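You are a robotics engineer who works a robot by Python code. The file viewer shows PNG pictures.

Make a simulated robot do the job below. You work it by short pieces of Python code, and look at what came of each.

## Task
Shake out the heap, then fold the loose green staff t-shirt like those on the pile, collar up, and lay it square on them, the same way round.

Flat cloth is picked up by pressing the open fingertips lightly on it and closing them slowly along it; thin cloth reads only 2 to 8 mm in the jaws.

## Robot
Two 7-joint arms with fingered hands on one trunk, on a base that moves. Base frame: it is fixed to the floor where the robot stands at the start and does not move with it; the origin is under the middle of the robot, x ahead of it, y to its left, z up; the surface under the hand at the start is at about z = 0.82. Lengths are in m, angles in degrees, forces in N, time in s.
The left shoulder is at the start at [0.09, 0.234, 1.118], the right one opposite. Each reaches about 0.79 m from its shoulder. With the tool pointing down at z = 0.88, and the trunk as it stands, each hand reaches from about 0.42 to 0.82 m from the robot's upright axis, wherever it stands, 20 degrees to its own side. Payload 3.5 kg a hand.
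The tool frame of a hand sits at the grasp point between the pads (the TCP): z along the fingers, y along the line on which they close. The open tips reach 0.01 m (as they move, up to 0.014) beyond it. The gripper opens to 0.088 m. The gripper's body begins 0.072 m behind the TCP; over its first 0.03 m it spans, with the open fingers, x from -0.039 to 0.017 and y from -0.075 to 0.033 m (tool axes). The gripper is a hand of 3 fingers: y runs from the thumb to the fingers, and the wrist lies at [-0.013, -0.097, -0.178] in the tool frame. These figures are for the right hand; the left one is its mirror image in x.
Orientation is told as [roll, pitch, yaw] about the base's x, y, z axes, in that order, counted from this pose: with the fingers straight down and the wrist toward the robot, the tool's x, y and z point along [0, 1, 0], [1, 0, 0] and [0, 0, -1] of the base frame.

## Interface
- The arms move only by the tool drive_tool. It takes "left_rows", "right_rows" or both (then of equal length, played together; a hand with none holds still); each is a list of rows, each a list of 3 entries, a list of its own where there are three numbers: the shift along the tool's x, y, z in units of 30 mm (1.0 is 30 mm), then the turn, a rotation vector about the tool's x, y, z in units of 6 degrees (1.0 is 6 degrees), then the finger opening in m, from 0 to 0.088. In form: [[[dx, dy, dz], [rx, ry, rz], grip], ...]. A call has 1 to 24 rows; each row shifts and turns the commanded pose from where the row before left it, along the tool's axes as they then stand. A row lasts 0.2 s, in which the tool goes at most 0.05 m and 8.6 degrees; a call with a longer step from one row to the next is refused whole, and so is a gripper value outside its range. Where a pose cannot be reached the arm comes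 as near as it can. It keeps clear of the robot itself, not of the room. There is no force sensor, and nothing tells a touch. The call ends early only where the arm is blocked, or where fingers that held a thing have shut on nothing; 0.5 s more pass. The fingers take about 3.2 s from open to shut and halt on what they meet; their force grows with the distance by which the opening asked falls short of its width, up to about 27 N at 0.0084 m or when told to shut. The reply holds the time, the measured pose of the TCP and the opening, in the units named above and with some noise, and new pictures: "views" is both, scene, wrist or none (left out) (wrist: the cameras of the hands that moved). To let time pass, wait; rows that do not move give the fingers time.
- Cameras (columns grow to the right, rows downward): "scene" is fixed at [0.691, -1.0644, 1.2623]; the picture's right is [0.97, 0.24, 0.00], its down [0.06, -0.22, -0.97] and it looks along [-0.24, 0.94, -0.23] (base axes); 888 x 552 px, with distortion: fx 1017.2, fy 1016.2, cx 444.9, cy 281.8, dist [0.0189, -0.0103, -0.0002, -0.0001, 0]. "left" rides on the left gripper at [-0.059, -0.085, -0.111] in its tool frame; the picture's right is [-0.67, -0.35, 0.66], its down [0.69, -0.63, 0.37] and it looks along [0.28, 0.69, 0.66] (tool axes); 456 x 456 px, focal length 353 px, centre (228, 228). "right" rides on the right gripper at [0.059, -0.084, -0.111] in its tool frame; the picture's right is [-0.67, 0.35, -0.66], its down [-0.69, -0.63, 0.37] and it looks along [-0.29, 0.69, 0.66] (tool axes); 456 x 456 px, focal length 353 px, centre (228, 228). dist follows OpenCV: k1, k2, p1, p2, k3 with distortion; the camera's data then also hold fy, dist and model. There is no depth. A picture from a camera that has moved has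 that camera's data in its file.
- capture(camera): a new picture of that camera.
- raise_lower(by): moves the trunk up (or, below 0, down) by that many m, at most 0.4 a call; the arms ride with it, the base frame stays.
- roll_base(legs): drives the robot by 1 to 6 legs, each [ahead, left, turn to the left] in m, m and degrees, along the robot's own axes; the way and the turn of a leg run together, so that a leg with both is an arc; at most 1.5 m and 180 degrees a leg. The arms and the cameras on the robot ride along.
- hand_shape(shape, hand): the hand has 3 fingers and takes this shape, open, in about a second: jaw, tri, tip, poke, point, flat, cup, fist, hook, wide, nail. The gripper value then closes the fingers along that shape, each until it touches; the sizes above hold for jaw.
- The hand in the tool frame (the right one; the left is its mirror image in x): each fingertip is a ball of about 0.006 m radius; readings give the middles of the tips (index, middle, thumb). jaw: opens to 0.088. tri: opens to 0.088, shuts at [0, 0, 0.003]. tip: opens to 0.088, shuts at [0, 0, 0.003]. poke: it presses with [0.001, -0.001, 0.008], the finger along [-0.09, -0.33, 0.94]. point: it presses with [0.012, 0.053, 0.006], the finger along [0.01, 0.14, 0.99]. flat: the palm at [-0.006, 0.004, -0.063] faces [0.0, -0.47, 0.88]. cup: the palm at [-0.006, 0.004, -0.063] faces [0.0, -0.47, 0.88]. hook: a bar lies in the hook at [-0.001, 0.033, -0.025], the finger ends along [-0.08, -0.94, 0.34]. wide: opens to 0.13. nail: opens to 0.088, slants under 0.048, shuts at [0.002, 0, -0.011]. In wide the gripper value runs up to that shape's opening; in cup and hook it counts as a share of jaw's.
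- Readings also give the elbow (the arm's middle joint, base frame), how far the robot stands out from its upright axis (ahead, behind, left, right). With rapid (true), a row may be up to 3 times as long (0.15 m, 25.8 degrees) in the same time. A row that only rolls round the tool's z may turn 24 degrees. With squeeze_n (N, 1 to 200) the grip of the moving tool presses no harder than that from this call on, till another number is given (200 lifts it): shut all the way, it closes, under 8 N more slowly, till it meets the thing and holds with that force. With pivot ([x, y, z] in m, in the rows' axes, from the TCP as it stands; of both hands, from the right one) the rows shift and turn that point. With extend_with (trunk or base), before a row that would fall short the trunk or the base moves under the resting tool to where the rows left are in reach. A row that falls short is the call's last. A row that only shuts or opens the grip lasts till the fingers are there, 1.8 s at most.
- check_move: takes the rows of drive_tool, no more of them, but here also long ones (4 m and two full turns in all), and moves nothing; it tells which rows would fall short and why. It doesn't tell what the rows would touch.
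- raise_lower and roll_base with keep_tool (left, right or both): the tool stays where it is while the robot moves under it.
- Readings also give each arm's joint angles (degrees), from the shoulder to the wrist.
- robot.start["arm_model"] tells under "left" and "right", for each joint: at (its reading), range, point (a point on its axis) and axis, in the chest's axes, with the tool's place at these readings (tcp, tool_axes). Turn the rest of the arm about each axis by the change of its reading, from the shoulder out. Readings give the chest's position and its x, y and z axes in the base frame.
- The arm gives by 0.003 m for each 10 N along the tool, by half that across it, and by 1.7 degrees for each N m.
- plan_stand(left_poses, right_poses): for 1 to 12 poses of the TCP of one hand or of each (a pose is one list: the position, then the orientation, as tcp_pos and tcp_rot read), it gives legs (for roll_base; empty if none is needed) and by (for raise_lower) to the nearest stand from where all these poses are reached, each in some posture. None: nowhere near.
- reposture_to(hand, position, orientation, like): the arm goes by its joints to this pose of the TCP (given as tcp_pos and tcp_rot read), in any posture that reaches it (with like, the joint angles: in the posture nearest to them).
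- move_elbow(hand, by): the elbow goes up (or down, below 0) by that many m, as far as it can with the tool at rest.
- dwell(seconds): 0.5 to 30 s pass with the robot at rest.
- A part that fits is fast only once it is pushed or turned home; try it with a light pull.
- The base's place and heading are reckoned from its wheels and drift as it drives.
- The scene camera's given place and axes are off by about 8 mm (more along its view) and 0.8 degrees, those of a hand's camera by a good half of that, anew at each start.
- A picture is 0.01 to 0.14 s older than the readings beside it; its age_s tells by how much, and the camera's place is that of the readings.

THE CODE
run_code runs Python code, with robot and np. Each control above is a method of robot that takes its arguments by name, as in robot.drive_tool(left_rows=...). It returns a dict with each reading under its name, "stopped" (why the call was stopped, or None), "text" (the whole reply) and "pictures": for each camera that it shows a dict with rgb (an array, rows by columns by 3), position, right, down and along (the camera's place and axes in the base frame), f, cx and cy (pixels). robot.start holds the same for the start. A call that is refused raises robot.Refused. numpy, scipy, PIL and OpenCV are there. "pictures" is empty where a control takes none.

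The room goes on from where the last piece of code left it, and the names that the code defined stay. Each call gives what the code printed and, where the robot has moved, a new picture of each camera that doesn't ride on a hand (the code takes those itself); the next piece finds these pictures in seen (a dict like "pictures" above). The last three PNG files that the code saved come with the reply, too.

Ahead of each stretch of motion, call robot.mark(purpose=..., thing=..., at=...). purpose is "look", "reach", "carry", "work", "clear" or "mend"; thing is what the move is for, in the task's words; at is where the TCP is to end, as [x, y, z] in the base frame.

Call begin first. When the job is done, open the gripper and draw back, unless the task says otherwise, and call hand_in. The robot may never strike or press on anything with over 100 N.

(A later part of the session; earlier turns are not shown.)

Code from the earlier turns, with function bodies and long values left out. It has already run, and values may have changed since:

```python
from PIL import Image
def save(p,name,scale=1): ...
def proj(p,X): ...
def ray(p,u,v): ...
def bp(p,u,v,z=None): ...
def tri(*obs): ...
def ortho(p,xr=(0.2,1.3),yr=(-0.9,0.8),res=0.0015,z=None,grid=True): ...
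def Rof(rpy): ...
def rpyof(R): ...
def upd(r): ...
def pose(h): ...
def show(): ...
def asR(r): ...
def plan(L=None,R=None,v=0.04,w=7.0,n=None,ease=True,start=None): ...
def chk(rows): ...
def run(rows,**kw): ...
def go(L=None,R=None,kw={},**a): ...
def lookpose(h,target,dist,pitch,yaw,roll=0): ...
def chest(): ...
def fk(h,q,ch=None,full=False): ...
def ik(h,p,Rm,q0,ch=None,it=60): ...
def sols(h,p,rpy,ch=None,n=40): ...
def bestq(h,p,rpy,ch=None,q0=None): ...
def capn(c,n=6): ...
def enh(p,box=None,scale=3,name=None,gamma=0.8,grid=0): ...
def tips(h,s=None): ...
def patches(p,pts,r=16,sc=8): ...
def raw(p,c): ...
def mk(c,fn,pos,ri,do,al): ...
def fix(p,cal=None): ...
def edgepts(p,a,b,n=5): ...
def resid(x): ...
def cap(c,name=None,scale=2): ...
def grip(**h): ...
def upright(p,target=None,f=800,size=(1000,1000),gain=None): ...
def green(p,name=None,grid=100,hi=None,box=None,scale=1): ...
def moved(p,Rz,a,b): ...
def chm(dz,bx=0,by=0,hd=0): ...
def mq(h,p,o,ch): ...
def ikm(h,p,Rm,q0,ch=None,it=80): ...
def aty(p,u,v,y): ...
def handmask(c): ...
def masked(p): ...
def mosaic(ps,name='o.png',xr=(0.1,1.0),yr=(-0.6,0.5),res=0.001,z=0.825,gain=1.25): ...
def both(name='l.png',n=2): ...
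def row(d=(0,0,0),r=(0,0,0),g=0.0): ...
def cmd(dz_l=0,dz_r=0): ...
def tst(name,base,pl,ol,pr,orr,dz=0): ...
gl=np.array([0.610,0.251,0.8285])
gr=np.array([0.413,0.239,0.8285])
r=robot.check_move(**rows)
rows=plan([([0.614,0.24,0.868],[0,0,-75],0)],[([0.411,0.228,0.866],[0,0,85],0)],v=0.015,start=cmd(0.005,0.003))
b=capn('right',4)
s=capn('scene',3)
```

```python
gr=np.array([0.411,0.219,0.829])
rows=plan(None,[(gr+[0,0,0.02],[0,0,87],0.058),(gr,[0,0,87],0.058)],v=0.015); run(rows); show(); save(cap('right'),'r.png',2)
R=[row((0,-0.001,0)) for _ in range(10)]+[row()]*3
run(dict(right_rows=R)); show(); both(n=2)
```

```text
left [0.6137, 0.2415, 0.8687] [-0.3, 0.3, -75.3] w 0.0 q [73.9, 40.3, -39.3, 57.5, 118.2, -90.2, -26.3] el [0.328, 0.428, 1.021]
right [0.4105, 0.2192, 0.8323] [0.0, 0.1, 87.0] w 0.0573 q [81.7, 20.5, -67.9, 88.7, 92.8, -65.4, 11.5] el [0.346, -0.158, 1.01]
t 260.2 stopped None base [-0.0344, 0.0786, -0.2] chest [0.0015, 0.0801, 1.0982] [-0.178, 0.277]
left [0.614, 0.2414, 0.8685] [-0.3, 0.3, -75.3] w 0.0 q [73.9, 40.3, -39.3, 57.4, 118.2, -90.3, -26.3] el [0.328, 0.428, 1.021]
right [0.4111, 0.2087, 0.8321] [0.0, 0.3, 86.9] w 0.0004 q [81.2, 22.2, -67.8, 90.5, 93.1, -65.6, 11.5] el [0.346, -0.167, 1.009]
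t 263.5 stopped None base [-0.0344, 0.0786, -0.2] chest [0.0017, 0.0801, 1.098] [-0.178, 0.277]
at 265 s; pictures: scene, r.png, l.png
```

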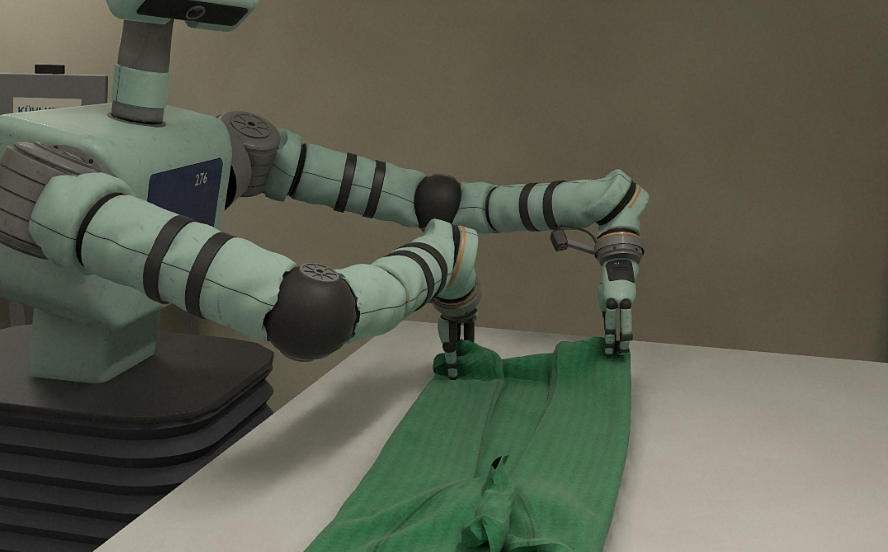

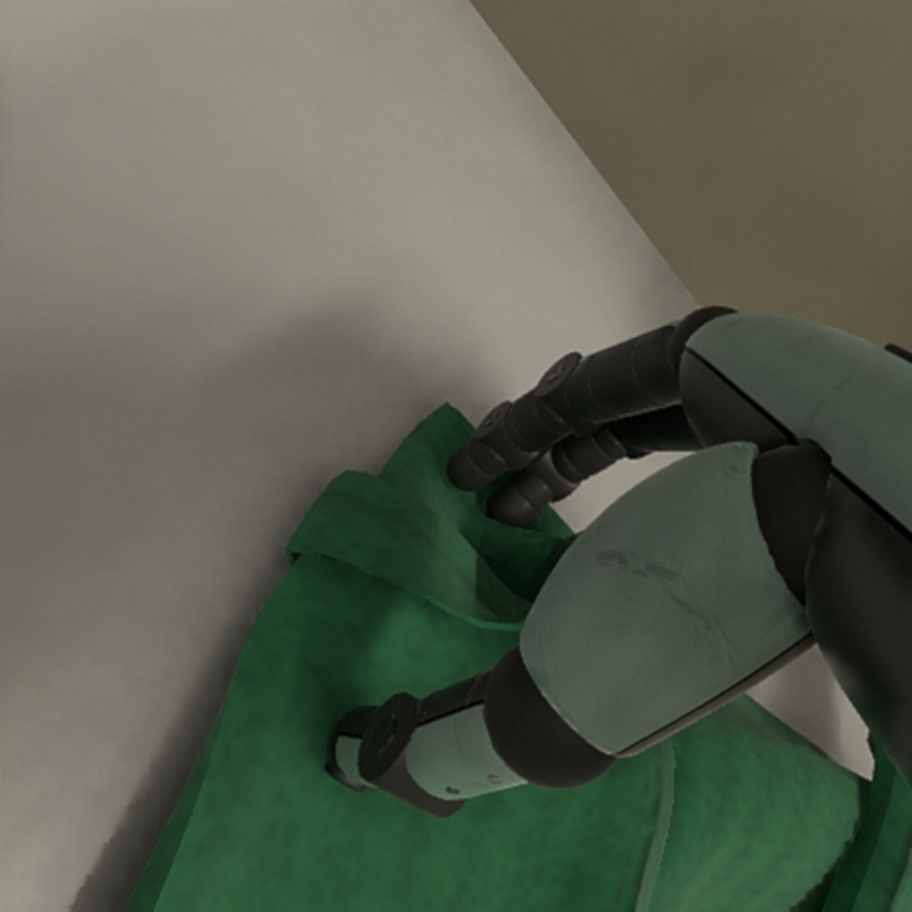

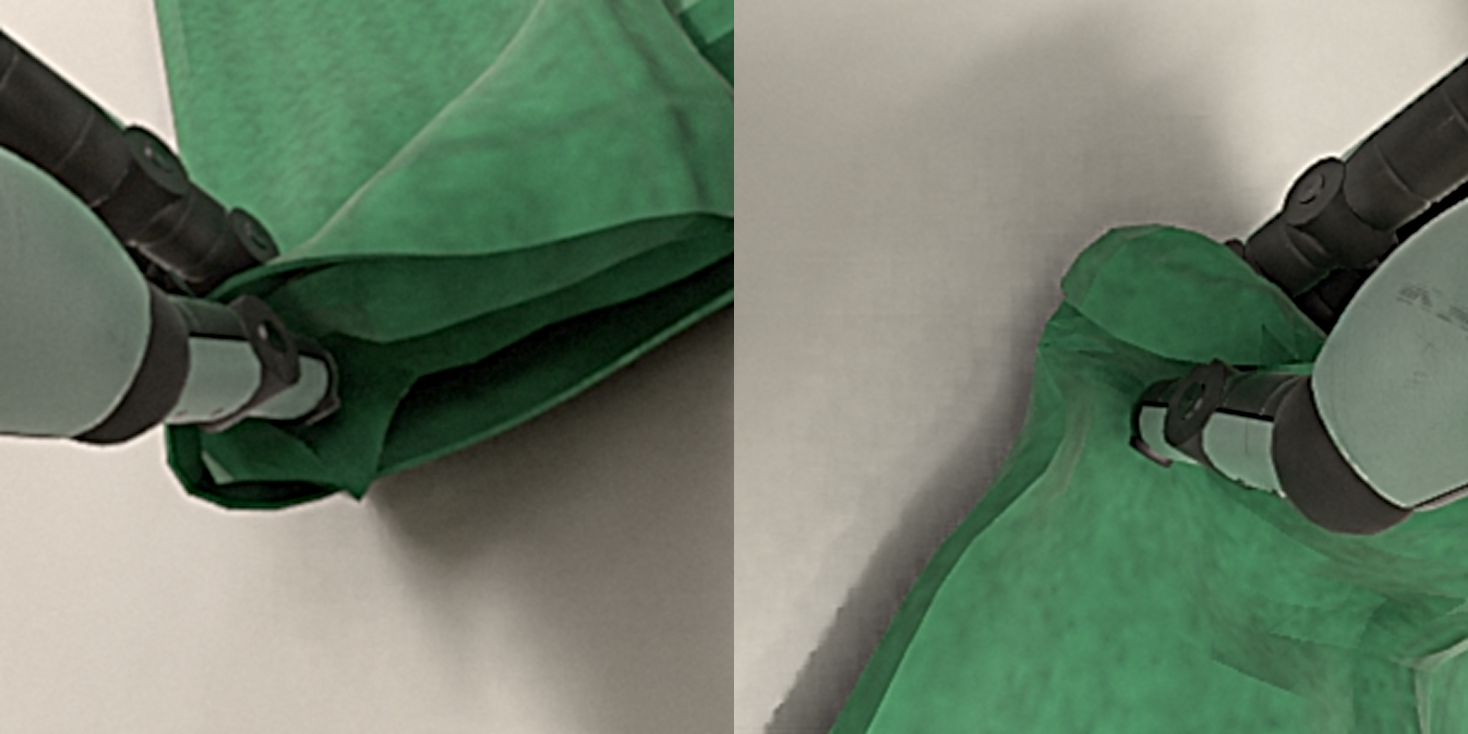

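```python
robot.mark(purpose="work",thing="hem of the loose green t-shirt (fold it up to the collar)",at=[0.41,-0.25,0.86])
st=cmd(0,0.003)
r1=plan([([0.615,0.25,0.868],[0,0,-72],0),([0.617,0.318,0.868],[0,0,-68],0)],[([0.411,0.215,0.862],[0,0,86],0),([0.411,0.283,0.864],[0,0,85],0)],v=0.02,start=st)
r=robot.check_move(**r1); print(r['text'].split('\n')[0:1])
if 'every row' in r['text']:
    run(r1); show(); s=cap('scene'); save(s,'s.png',1)
    r2=plan([([0.617,0.21,0.985],[0,-5,-68],0),([0.617,0.05,1.085],[0,-10,-65],0)],[([0.411,0.195,0.965],[0,-5,84],0),([0.411,0.05,1.05],[0,-12,82],0)],v=0.03)
    r=robot.check_move(**r2); print(r['text'].split('\n')[0:1])
    if 'every row' in r['text']: run(r2); show(); both()
```

```text
['every row is in reach']
left [0.6166, 0.3187, 0.8686] [0.1, -0.1, -68.1] w 0.0 q [70.1, 48.4, -37.6, 58.9, 120.2, -88.5, -27.2] el [0.307, 0.47, 1.024]
right [0.4102, 0.2835, 0.8649] [-0.3, -0.4, 85.2] w 0.0 q [88.9, 10.8, -67.2, 78.8, 93.4, -66.1, 15.6] el [0.347, -0.097, 1.034]
t 267.2 stopped None base [-0.0344, 0.0786, -0.2] chest [0.0025, 0.0811, 1.0978] [-0.178, 0.277]
['every row is in reach']
left [0.6183, 0.0483, 1.0833] [0.1, -9.9, -64.6] w 0.0 q [100.0, 28.9, -42.9, 55.8, 112.7, -83.9, 4.6] el [0.362, 0.331, 1.131]
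right [0.4109, 0.0497, 1.0494] [0.0, -11.8, 82.0] w 0.0 q [84.0, 58.3, -44.1, 115.2, 123.4, -72.6, 12.9] el [0.304, -0.333, 1.104]
t 271.2 stopped None base [-0.0344, 0.0786, -0.2] chest [0.0027, 0.0791, 1.0978] [-0.178, 0.277]
at 273 s; pictures: scene, s.png, l.png
```

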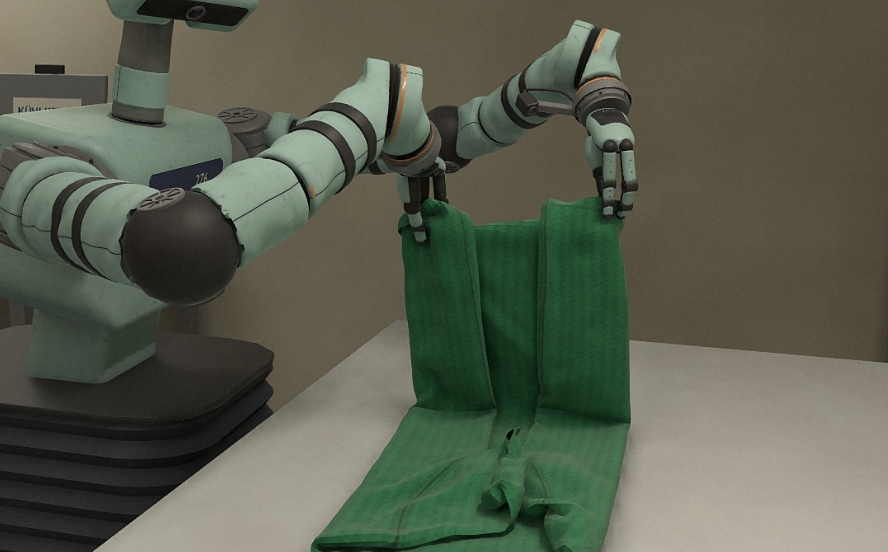

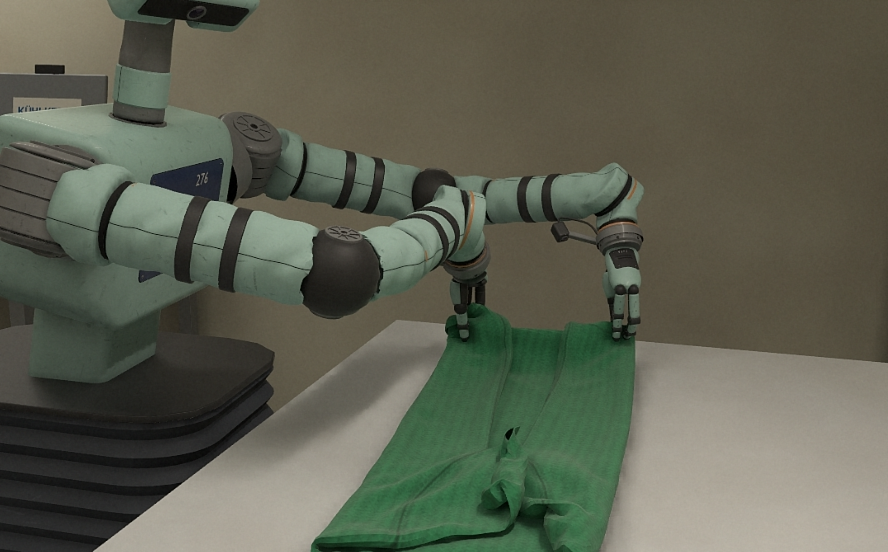

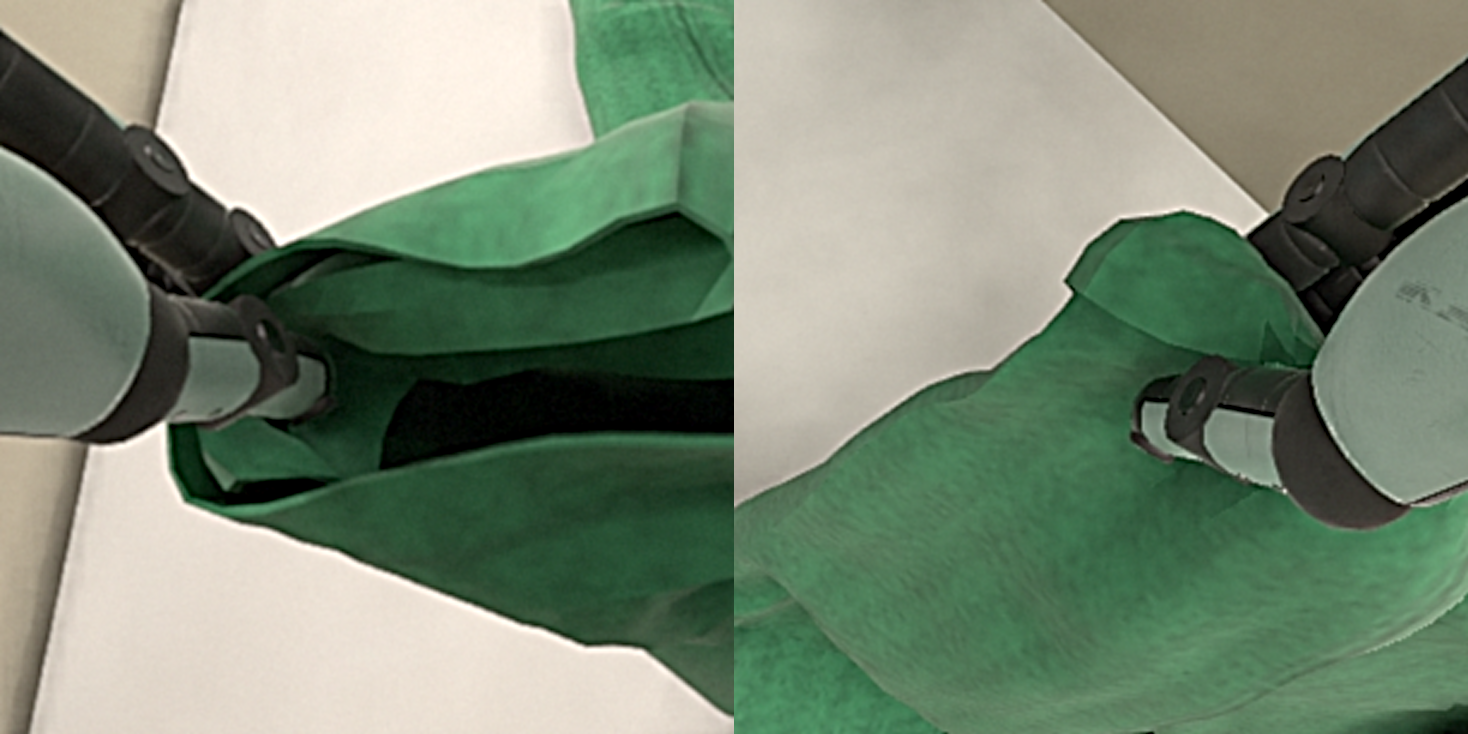

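```python
s=capn('scene',3)
print([bp(s,*uv,0.832) for uv in[(313,548),(418,406),(631,423),(511,433)]])
r=upd(robot.roll_base(legs=[[-0.008,-0.36,0]],keep_tool='both')); show()
a=capn('left',2); mosaic([a],'o.png',z=0.83,xr=(0.25,0.8),yr=(-0.55,0.35),res=0.0007)
```

```text
[array([ 0.401, -0.298,  0.832]), array([0.399, 0.064, 0.832]), array([0.652, 0.072, 0.832]), array([0.523, 0.007, 0.832])]
left [0.6182, 0.0547, 1.083] [0.0, -9.8, -64.4] w 0.0 q [89.2, 55.6, -31.6, 47.8, 136.8, -108.1, -15.7] el [0.308, 0.168, 1.127]
right [0.4112, 0.055, 1.0494] [0.2, -12.2, 82.2] w 0.0 q [108.5, 5.8, -56.9, 65.9, 104.0, -65.4, 17.6] el [0.334, -0.35, 1.134]
t 280.7 stopped None base [-0.0385, -0.2263, -0.2] chest [-0.004, -0.2266, 1.0979] [-0.178, 0.277]
at 282 s; pictures: scene, o.png
```

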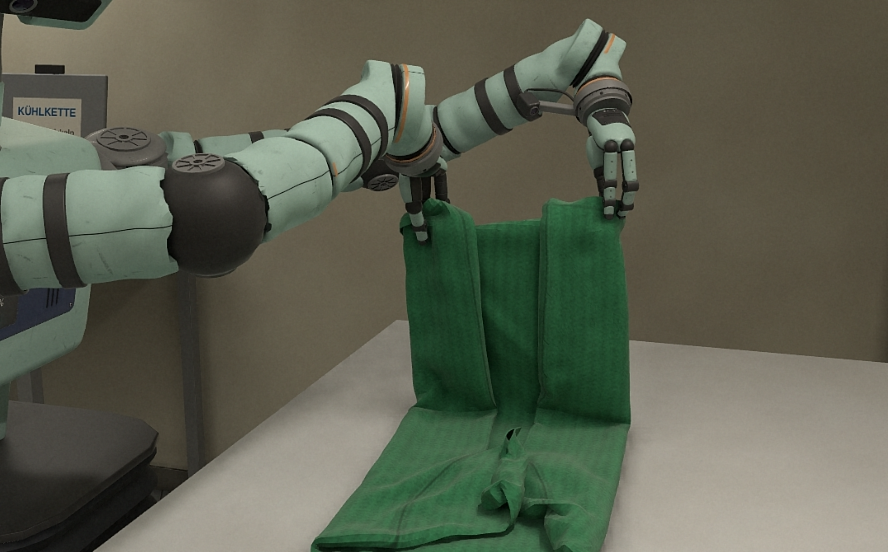

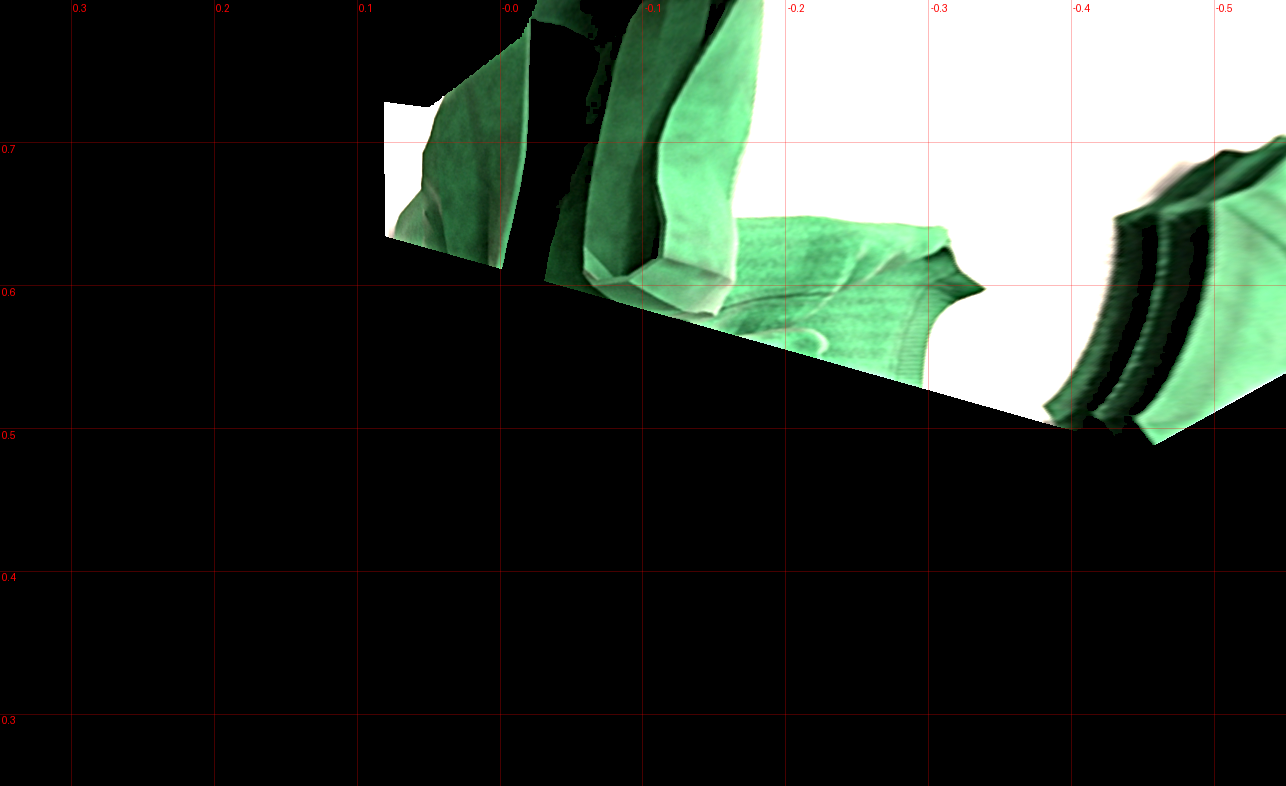

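```python
Lw=[([0.618,-0.10,1.0],[0,-3,-63],0),([0.618,-0.20,0.92],[0,3,-62],0),([0.618,-0.25,0.864],[0,6,-62],0)]
Rw=[([0.413,-0.085,0.972],[0,-22,82],0),([0.415,-0.175,0.905],[0,-30,83],0),([0.416,-0.216,0.866],[0,-35,84],0)]
rows=plan(Lw,Rw,v=0.028); r=robot.check_move(**rows); print(r['text'].split('\n')[0:1])
if 'every row' in r['text']:
    run(rows); show(); a=capn('left',2); b=capn('right',2); Image.fromarray(np.hstack([np.array(enh(a,None,1.7)),np.array(enh(b,None,1.7))])).save('l.png'); s=capn('scene',2); mosaic([a,s],'o.png',z=0.84,xr=(0.25,0.8),yr=(-0.55,0.35),res=0.0007)
```

```text
['every row is in reach']
left [0.6175, -0.2518, 0.863] [0.1, 5.9, -62.1] w 0.0 q [87.6, 17.0, -50.0, 43.3, 98.7, -77.9, -3.6] el [0.348, -0.017, 1.043]
right [0.4157, -0.2183, 0.8654] [-0.1, -34.9, 84.0] w 0.0 q [49.1, 45.0, -44.8, 108.7, 110.9, -41.9, -33.4] el [0.239, -0.632, 0.931]
t 289.5 stopped None base [-0.0384, -0.2262, -0.2] chest [-0.0042, -0.2289, 1.098] [-0.178, 0.277]
at 293 s; pictures: scene, l.png, o.png
```

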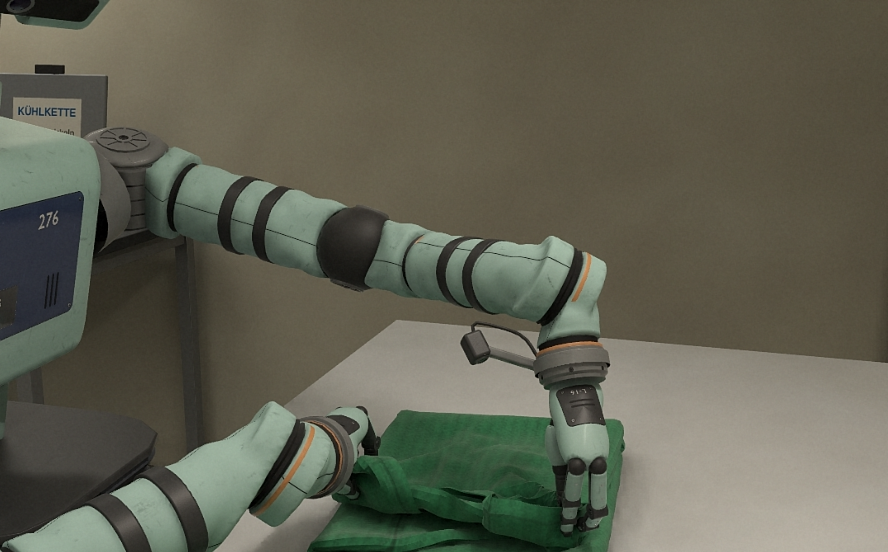

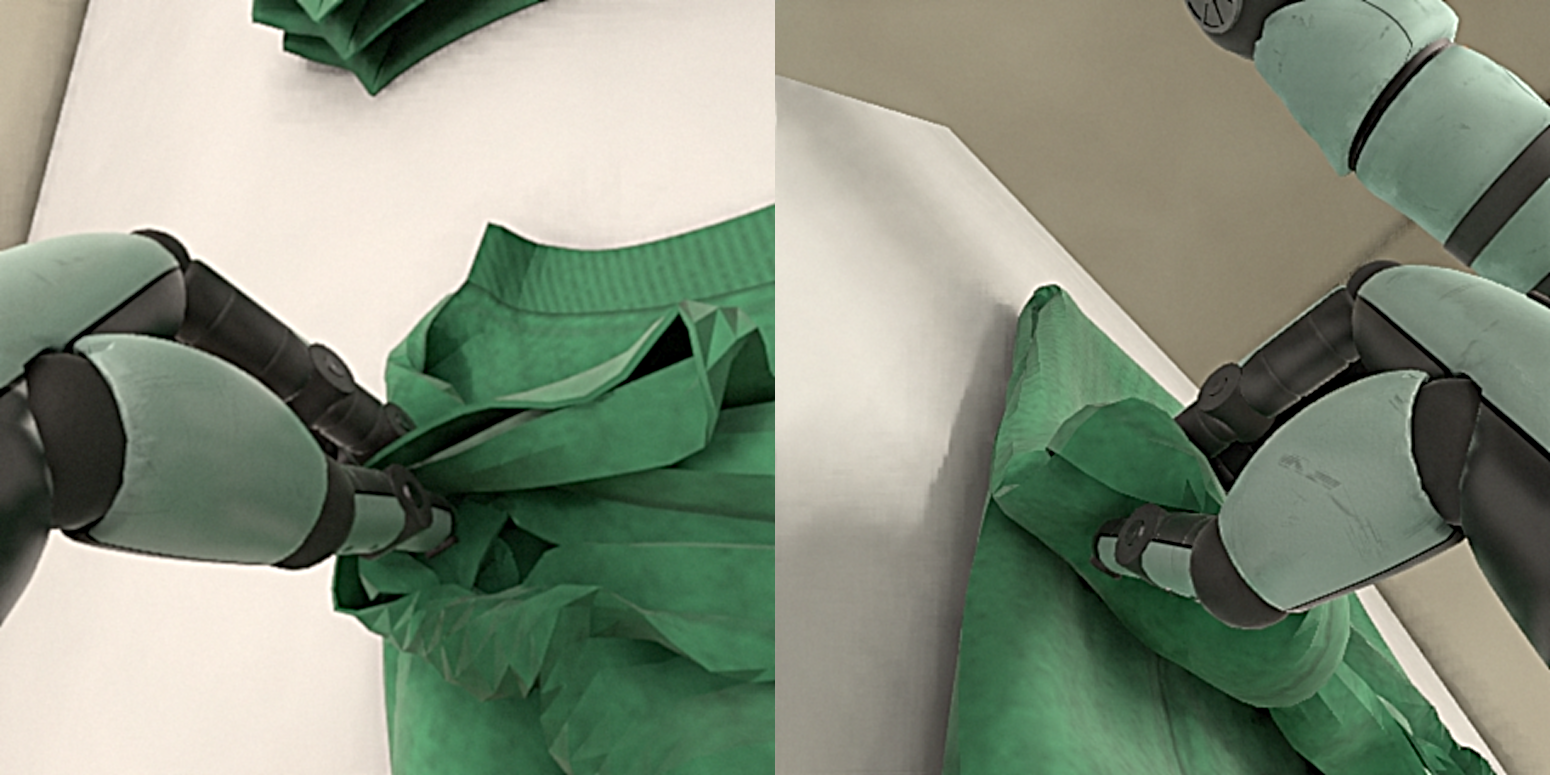

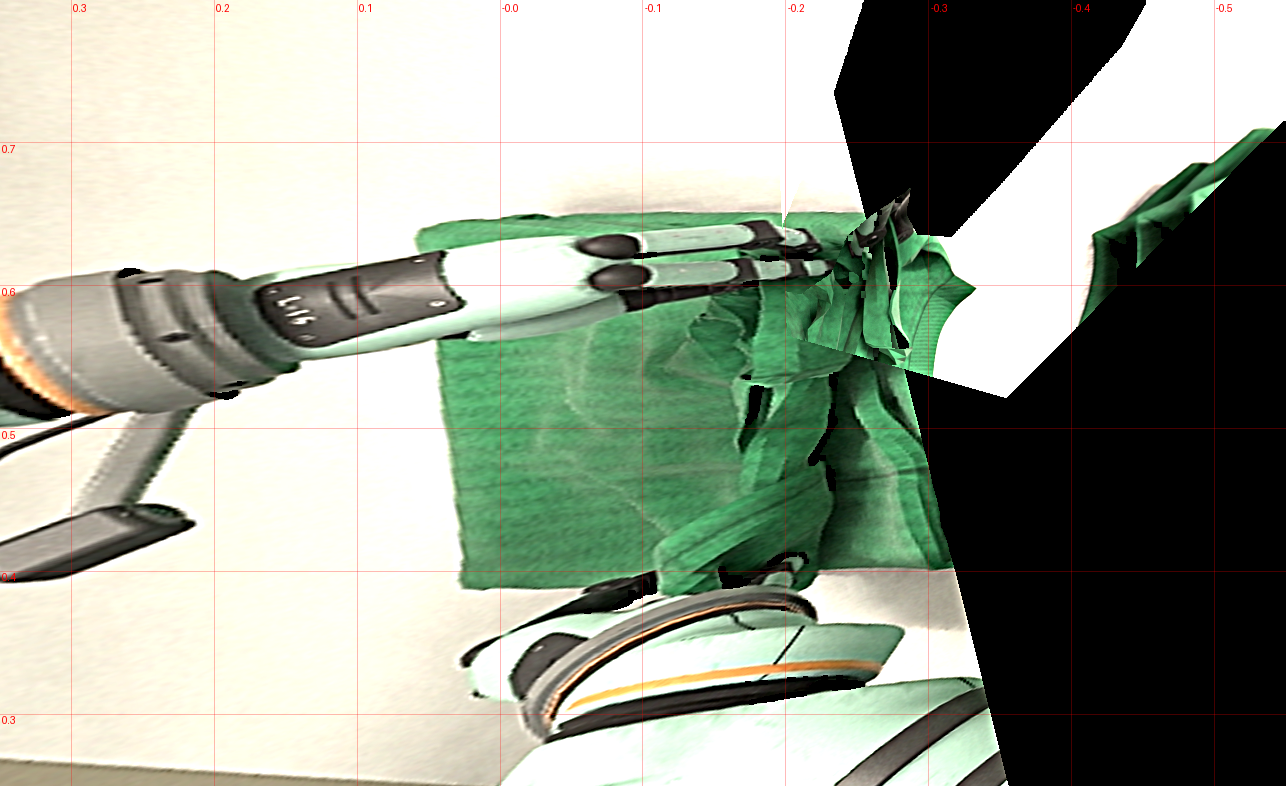

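```python
s=capn('scene',4); show()
green(s,'s.png',grid=20,box=(290,390,650,552),scale=4)
for z in(0.835,0.845,0.855): print(z,[bp(s,*uv,z) for uv in[(402,410),(500,415),(617,420)]])
b=capn('right',3); print([bp(b,*uv,0.83) for uv in[(143,190),(150,172),(160,168)]])
print(tri((b,158,169),(s,402,411)))
```

```text
left [0.6175, -0.2518, 0.863] [0.1, 5.9, -62.1] w 0.0 q [87.6, 17.0, -50.0, 43.3, 98.7, -77.9, -3.6] el [0.348, -0.017, 1.043]
right [0.4157, -0.2183, 0.8654] [-0.1, -34.9, 84.0] w 0.0 q [49.1, 45.0, -44.8, 108.7, 110.9, -41.9, -33.4] el [0.239, -0.632, 0.931]
t 289.5 stopped None base [-0.0384, -0.2262, -0.2] chest [-0.0042, -0.2289, 1.098] [-0.178, 0.277]
0.835 [array([0.386, 0.038, 0.835]), array([0.502, 0.051, 0.835]), array([0.636, 0.07 , 0.835])]
0.845 [array([0.393, 0.013, 0.845]), array([0.506, 0.026, 0.845]), array([0.638, 0.044, 0.845])]
0.855 [array([ 0.4  , -0.012,  0.855]), array([ 0.511, -0.   ,  0.855]), array([0.639, 0.017, 0.855])]
[array([ 0.392, -0.036,  0.83 ]), array([0.396, 0.044, 0.83 ]), array([0.409, 0.108, 0.83 ])]
(array([0.394, 0.01 , 0.845]), [0.0002118752378770787, 0.00021187523787692228])
at 300 s; pictures: s.png
```

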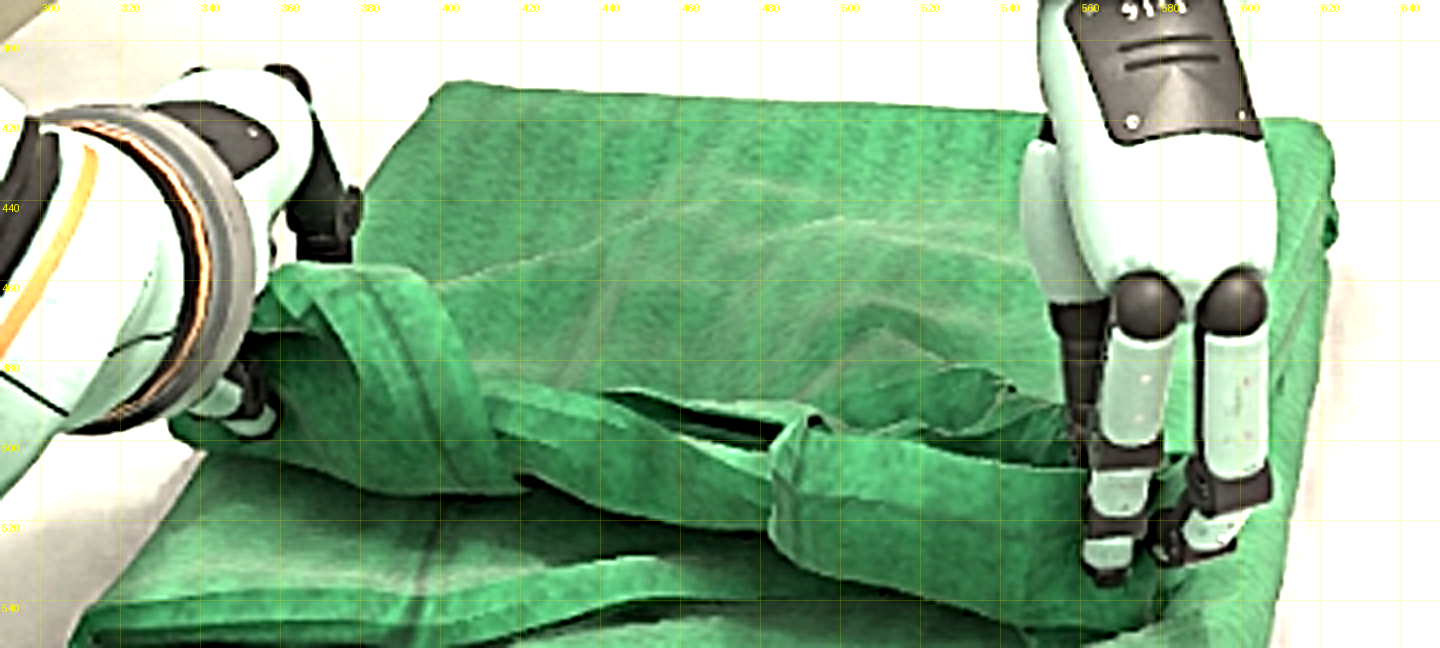

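```python
show()
from PIL import Image
ps=cap('scene'); Image.fromarray(ps['rgb']).save('s.png')
both()
```

```text
left [0.6175, -0.2518, 0.863] [0.1, 5.9, -62.1] w 0.0 q [87.6, 17.0, -50.0, 43.3, 98.7, -77.9, -3.6] el [0.348, -0.017, 1.043]
right [0.4157, -0.2183, 0.8654] [-0.1, -34.9, 84.0] w 0.0 q [49.1, 45.0, -44.8, 108.7, 110.9, -41.9, -33.4] el [0.239, -0.632, 0.931]
t 289.5 stopped None base [-0.0384, -0.2262, -0.2] chest [-0.0042, -0.2289, 1.098] [-0.178, 0.277]
at 306 s; pictures: s.png, l.png
```

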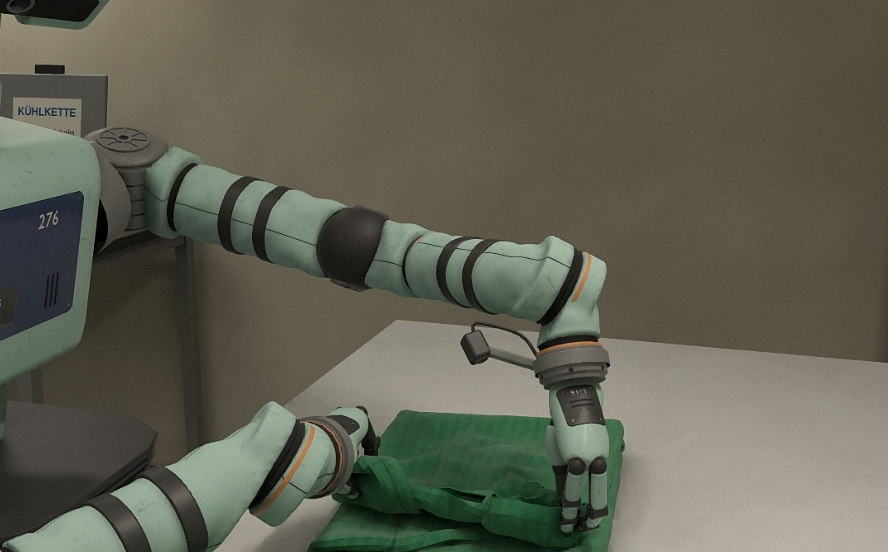

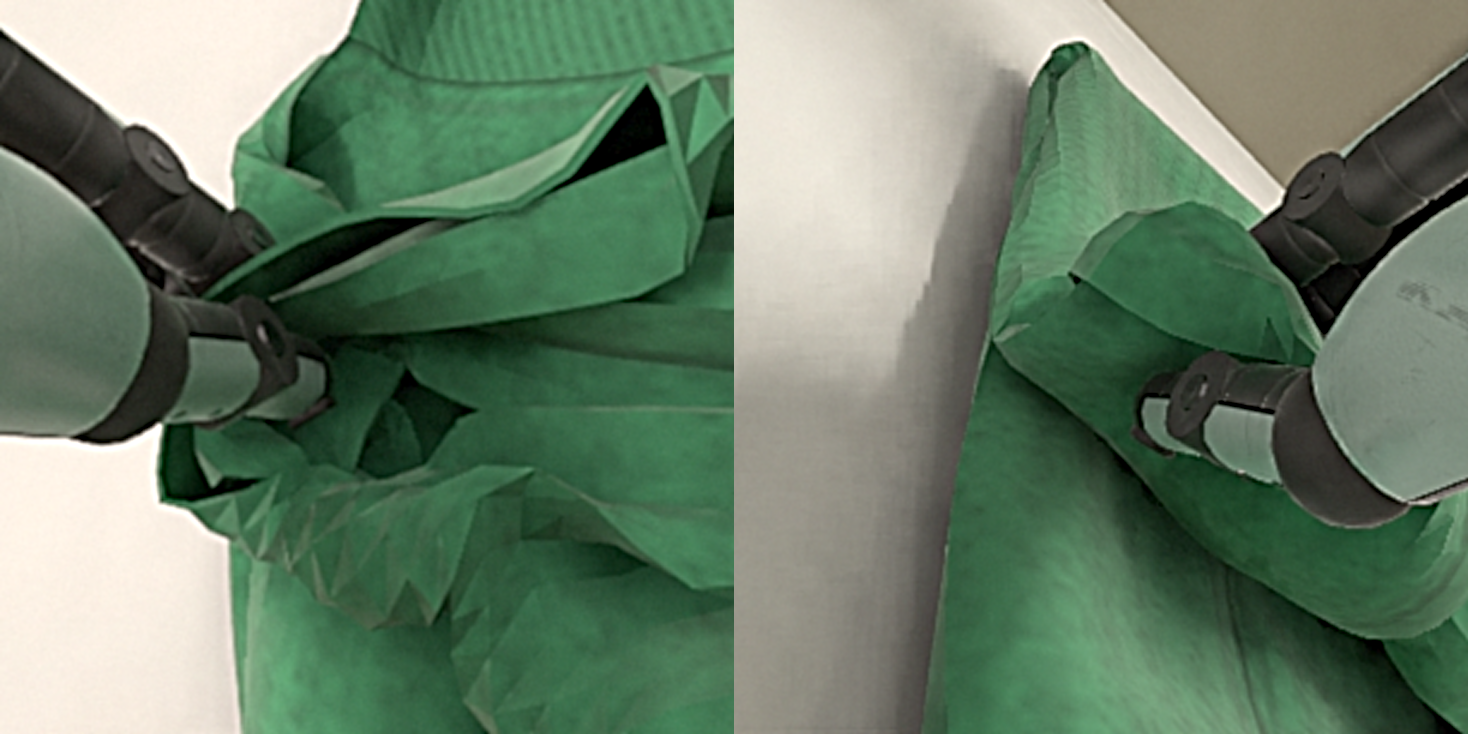

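```python
ps=capn('scene',6)
green(ps,'s.png',box=(280,380,660,552),scale=4)
print(tips('left'),tips('right'))
for nm,p in dict(a=(0.40,-0.298,0.83),b=(0.64,-0.312,0.83),c=(0.394,0.01,0.845),d=(0.638,0.04,0.845)).items(): print(nm,proj(ps,np.array(p)))
```

```text
[[ 0.615 -0.258  0.858]
 [ 0.628 -0.248  0.859]
 [ 0.614 -0.246  0.86 ]] [[ 0.41  -0.215  0.864]
 [ 0.425 -0.216  0.862]
 [ 0.414 -0.229  0.856]]
a [311.609 550.213]
b [585.911 594.411]
c [401.958 411.021]
d [616.911 421.172]
at 311 s; pictures: s.png
```

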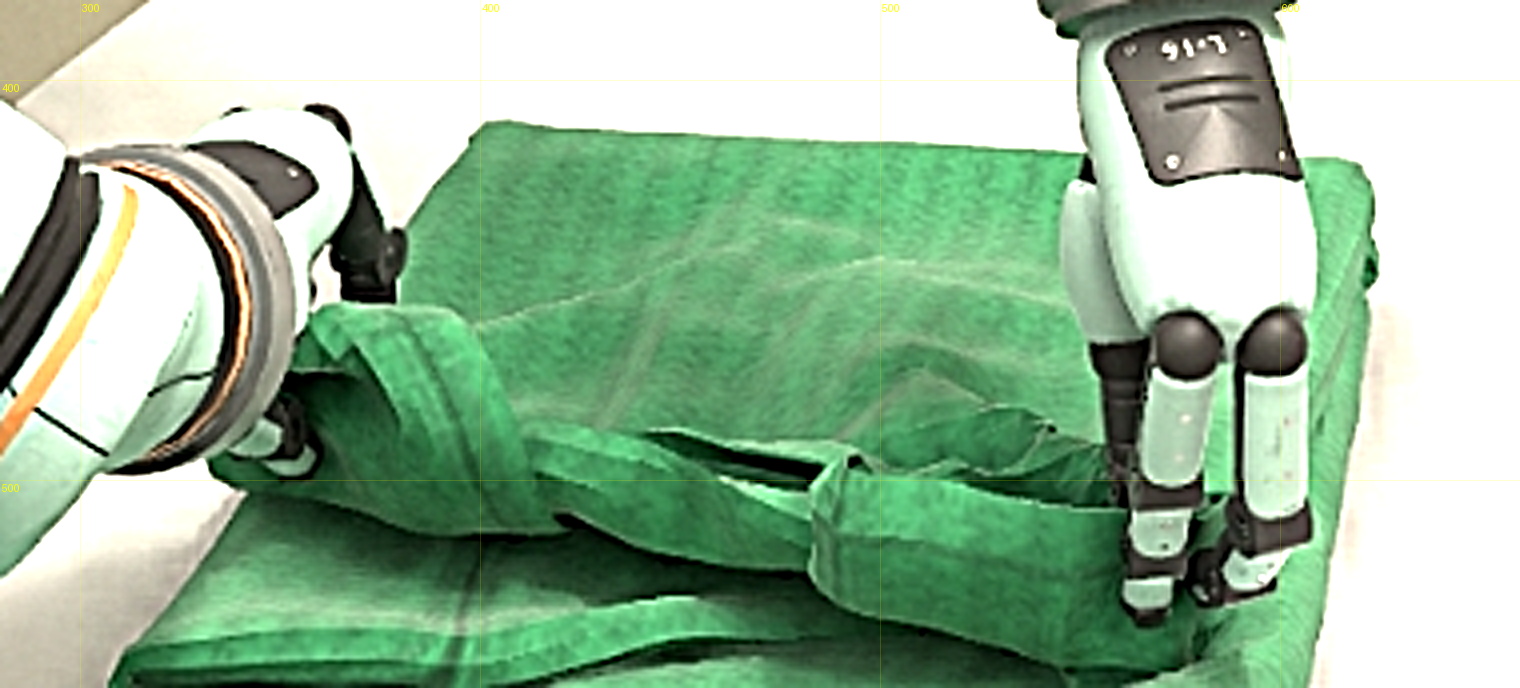

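```python
robot.mark(purpose='work',thing='green t-shirt: lay the hem on the shoulders',at=[0.622,-0.272,0.858])
go(L=[((0.622,-0.272,0.858),[0,2,-66],0)],R=[((0.416,-0.222,0.858),[0,-38,84],0)],v=0.015)
robot.mark(purpose='clear',thing='green t-shirt hem',at=[0.622,-0.30,0.86])
grip(left=0.03,right=0.04)
show()
ps=capn('scene',4); green(ps,'s.png',box=(280,380,660,552),scale=4)
both()
```

```text
left [0.6224, -0.2713, 0.8583] [-0.1, 2.3, -65.9] w 0.0307 q [88.1, 13.2, -47.3, 36.7, 99.8, -74.6, -13.3] el [0.346, -0.036, 1.042]
right [0.4168, -0.2221, 0.8587] [-0.1, -38.1, 84.1] w 0.0403 q [45.2, 43.2, -42.0, 107.0, 115.4, -42.6, -40.7] el [0.226, -0.63, 0.915]
t 314.6 stopped None base [-0.0384, -0.2262, -0.2] chest [-0.0042, -0.2292, 1.0979] [-0.178, 0.277]
at 317 s; pictures: scene, s.png, l.png
```

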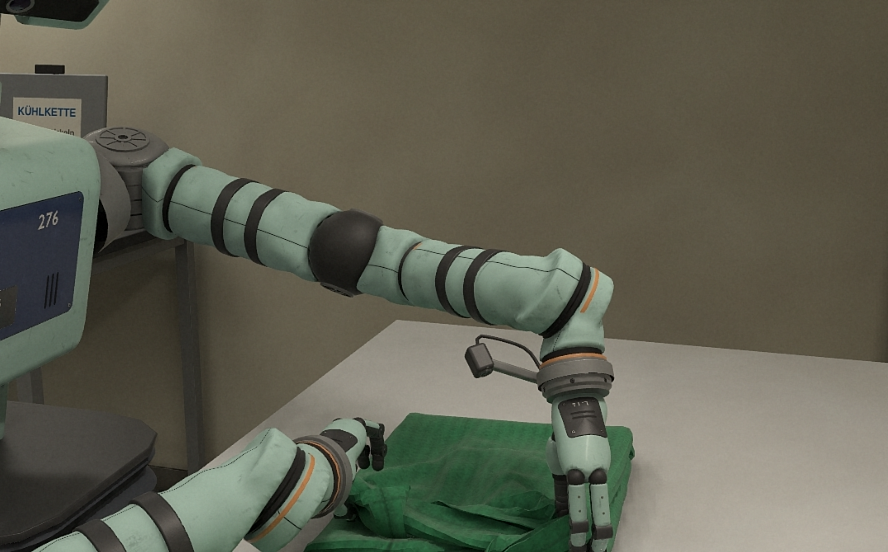

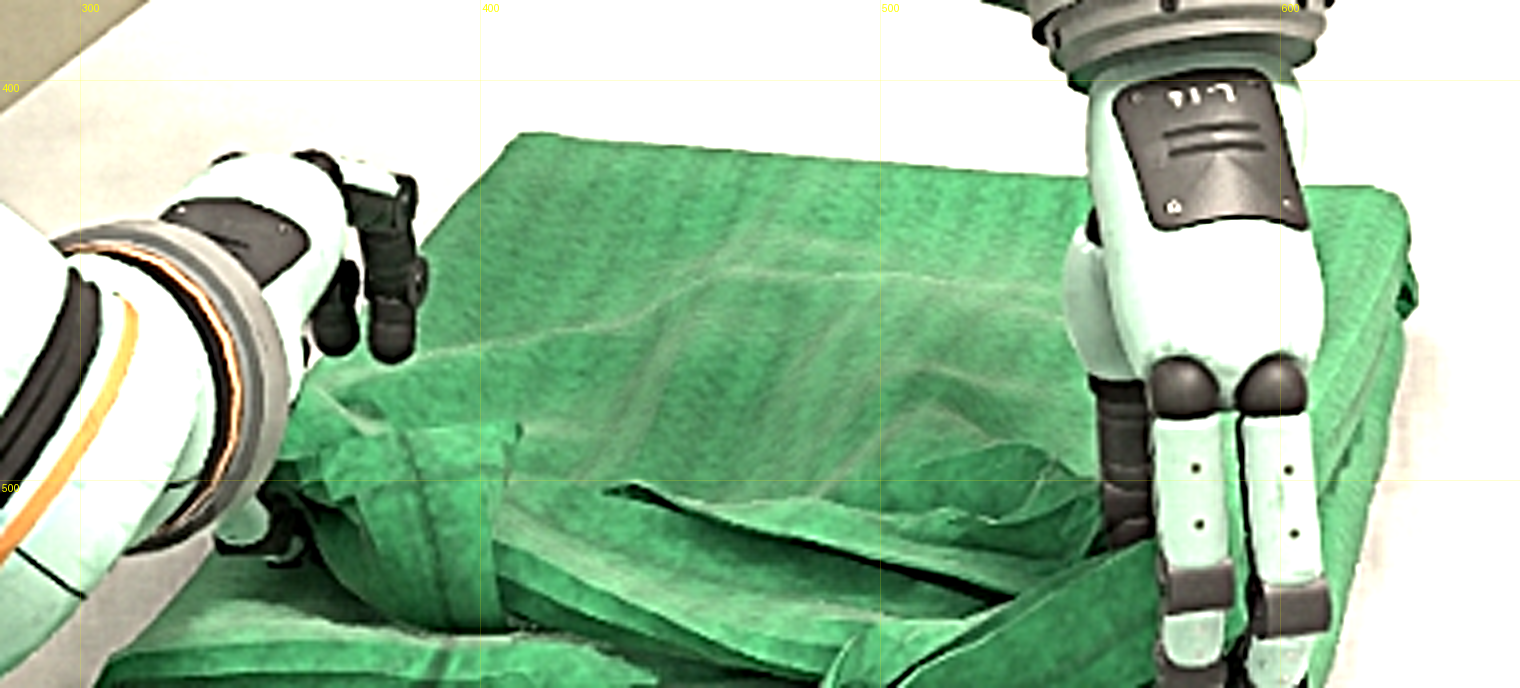

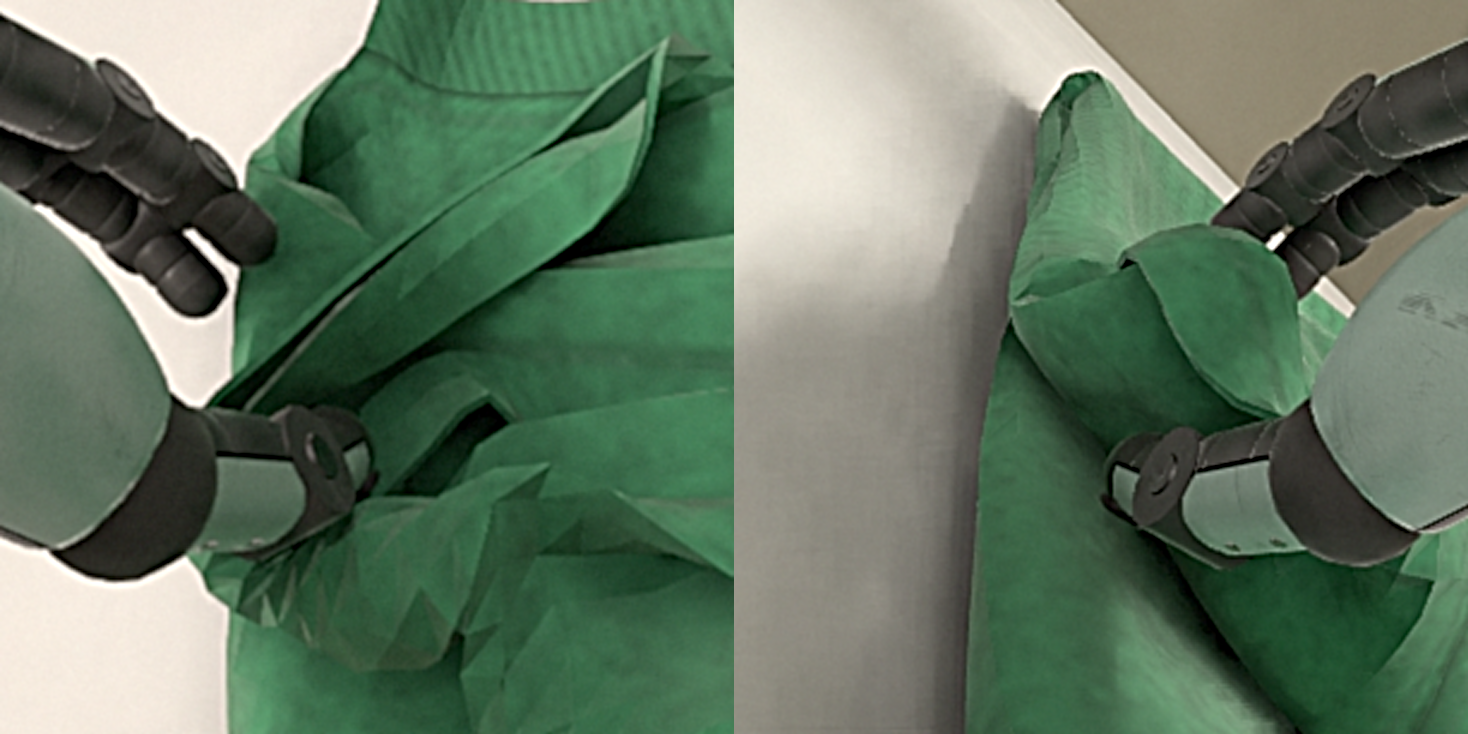

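```python
robot.mark(purpose='clear',thing='green t-shirt hem: brush flat and lift off',at=[0.615,-0.33,0.90])
L=[((0.617,-0.295,0.860),[0,0,-66],0.03),((0.612,-0.325,0.864),[0,0,-66],0.03),((0.61,-0.335,0.91),[0,2,-64],0.04)]
R=[((0.425,-0.25,0.864),[0,-22,82],0.04),((0.428,-0.315,0.860),[0,-12,80],0.04),((0.428,-0.33,0.91),[0,-8,78],0.04)]
rows=plan(L,R,v=0.02)
r=robot.check_move(**rows); print(r['text'][:600])
```

```text
every row is in reach
left fingertips at the last pose, as now bent (base frame): [[0.614, -0.356, 0.907], [0.627, -0.35, 0.907], [0.6, -0.315, 0.909]]
right fingertips at the last pose, as now bent (base frame): [[0.428, -0.303, 0.91], [0.442, -0.306, 0.91], [0.422, -0.354, 0.903]]
at 317 s; pictures: scene
```

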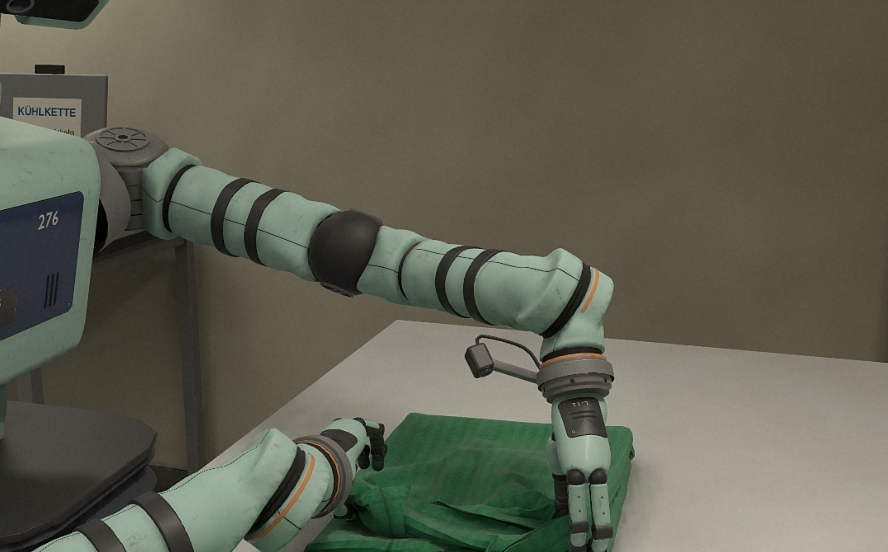

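```python
run(rows); show()
ps=capn('scene',4); green(ps,'s.png',box=(280,380,660,552),scale=4)
a=capn('left',3); b=capn('right',3)
Image.fromarray(np.hstack([np.array(enh(a,(0,0,456,456),1.7)),np.array(enh(b,(0,0,456,456),1.7))])).save('l.png')
```

```text
left [0.6101, -0.3354, 0.9101] [-0.1, 2.1, -64.0] w 0.0391 q [96.6, 6.2, -46.5, 30.7, 98.2, -76.0, -5.8] el [0.341, -0.085, 1.077]
right [0.4274, -0.3301, 0.9097] [0.1, -8.0, 77.9] w 0.0403 q [67.0, 66.1, -51.1, 115.9, 113.4, -60.4, -4.2] el [0.251, -0.688, 1.056]
t 319.6 stopped None base [-0.0384, -0.2262, -0.2] chest [-0.0042, -0.2298, 1.0979] [-0.178, 0.277]
at 320 s; pictures: scene, s.png, l.png
```

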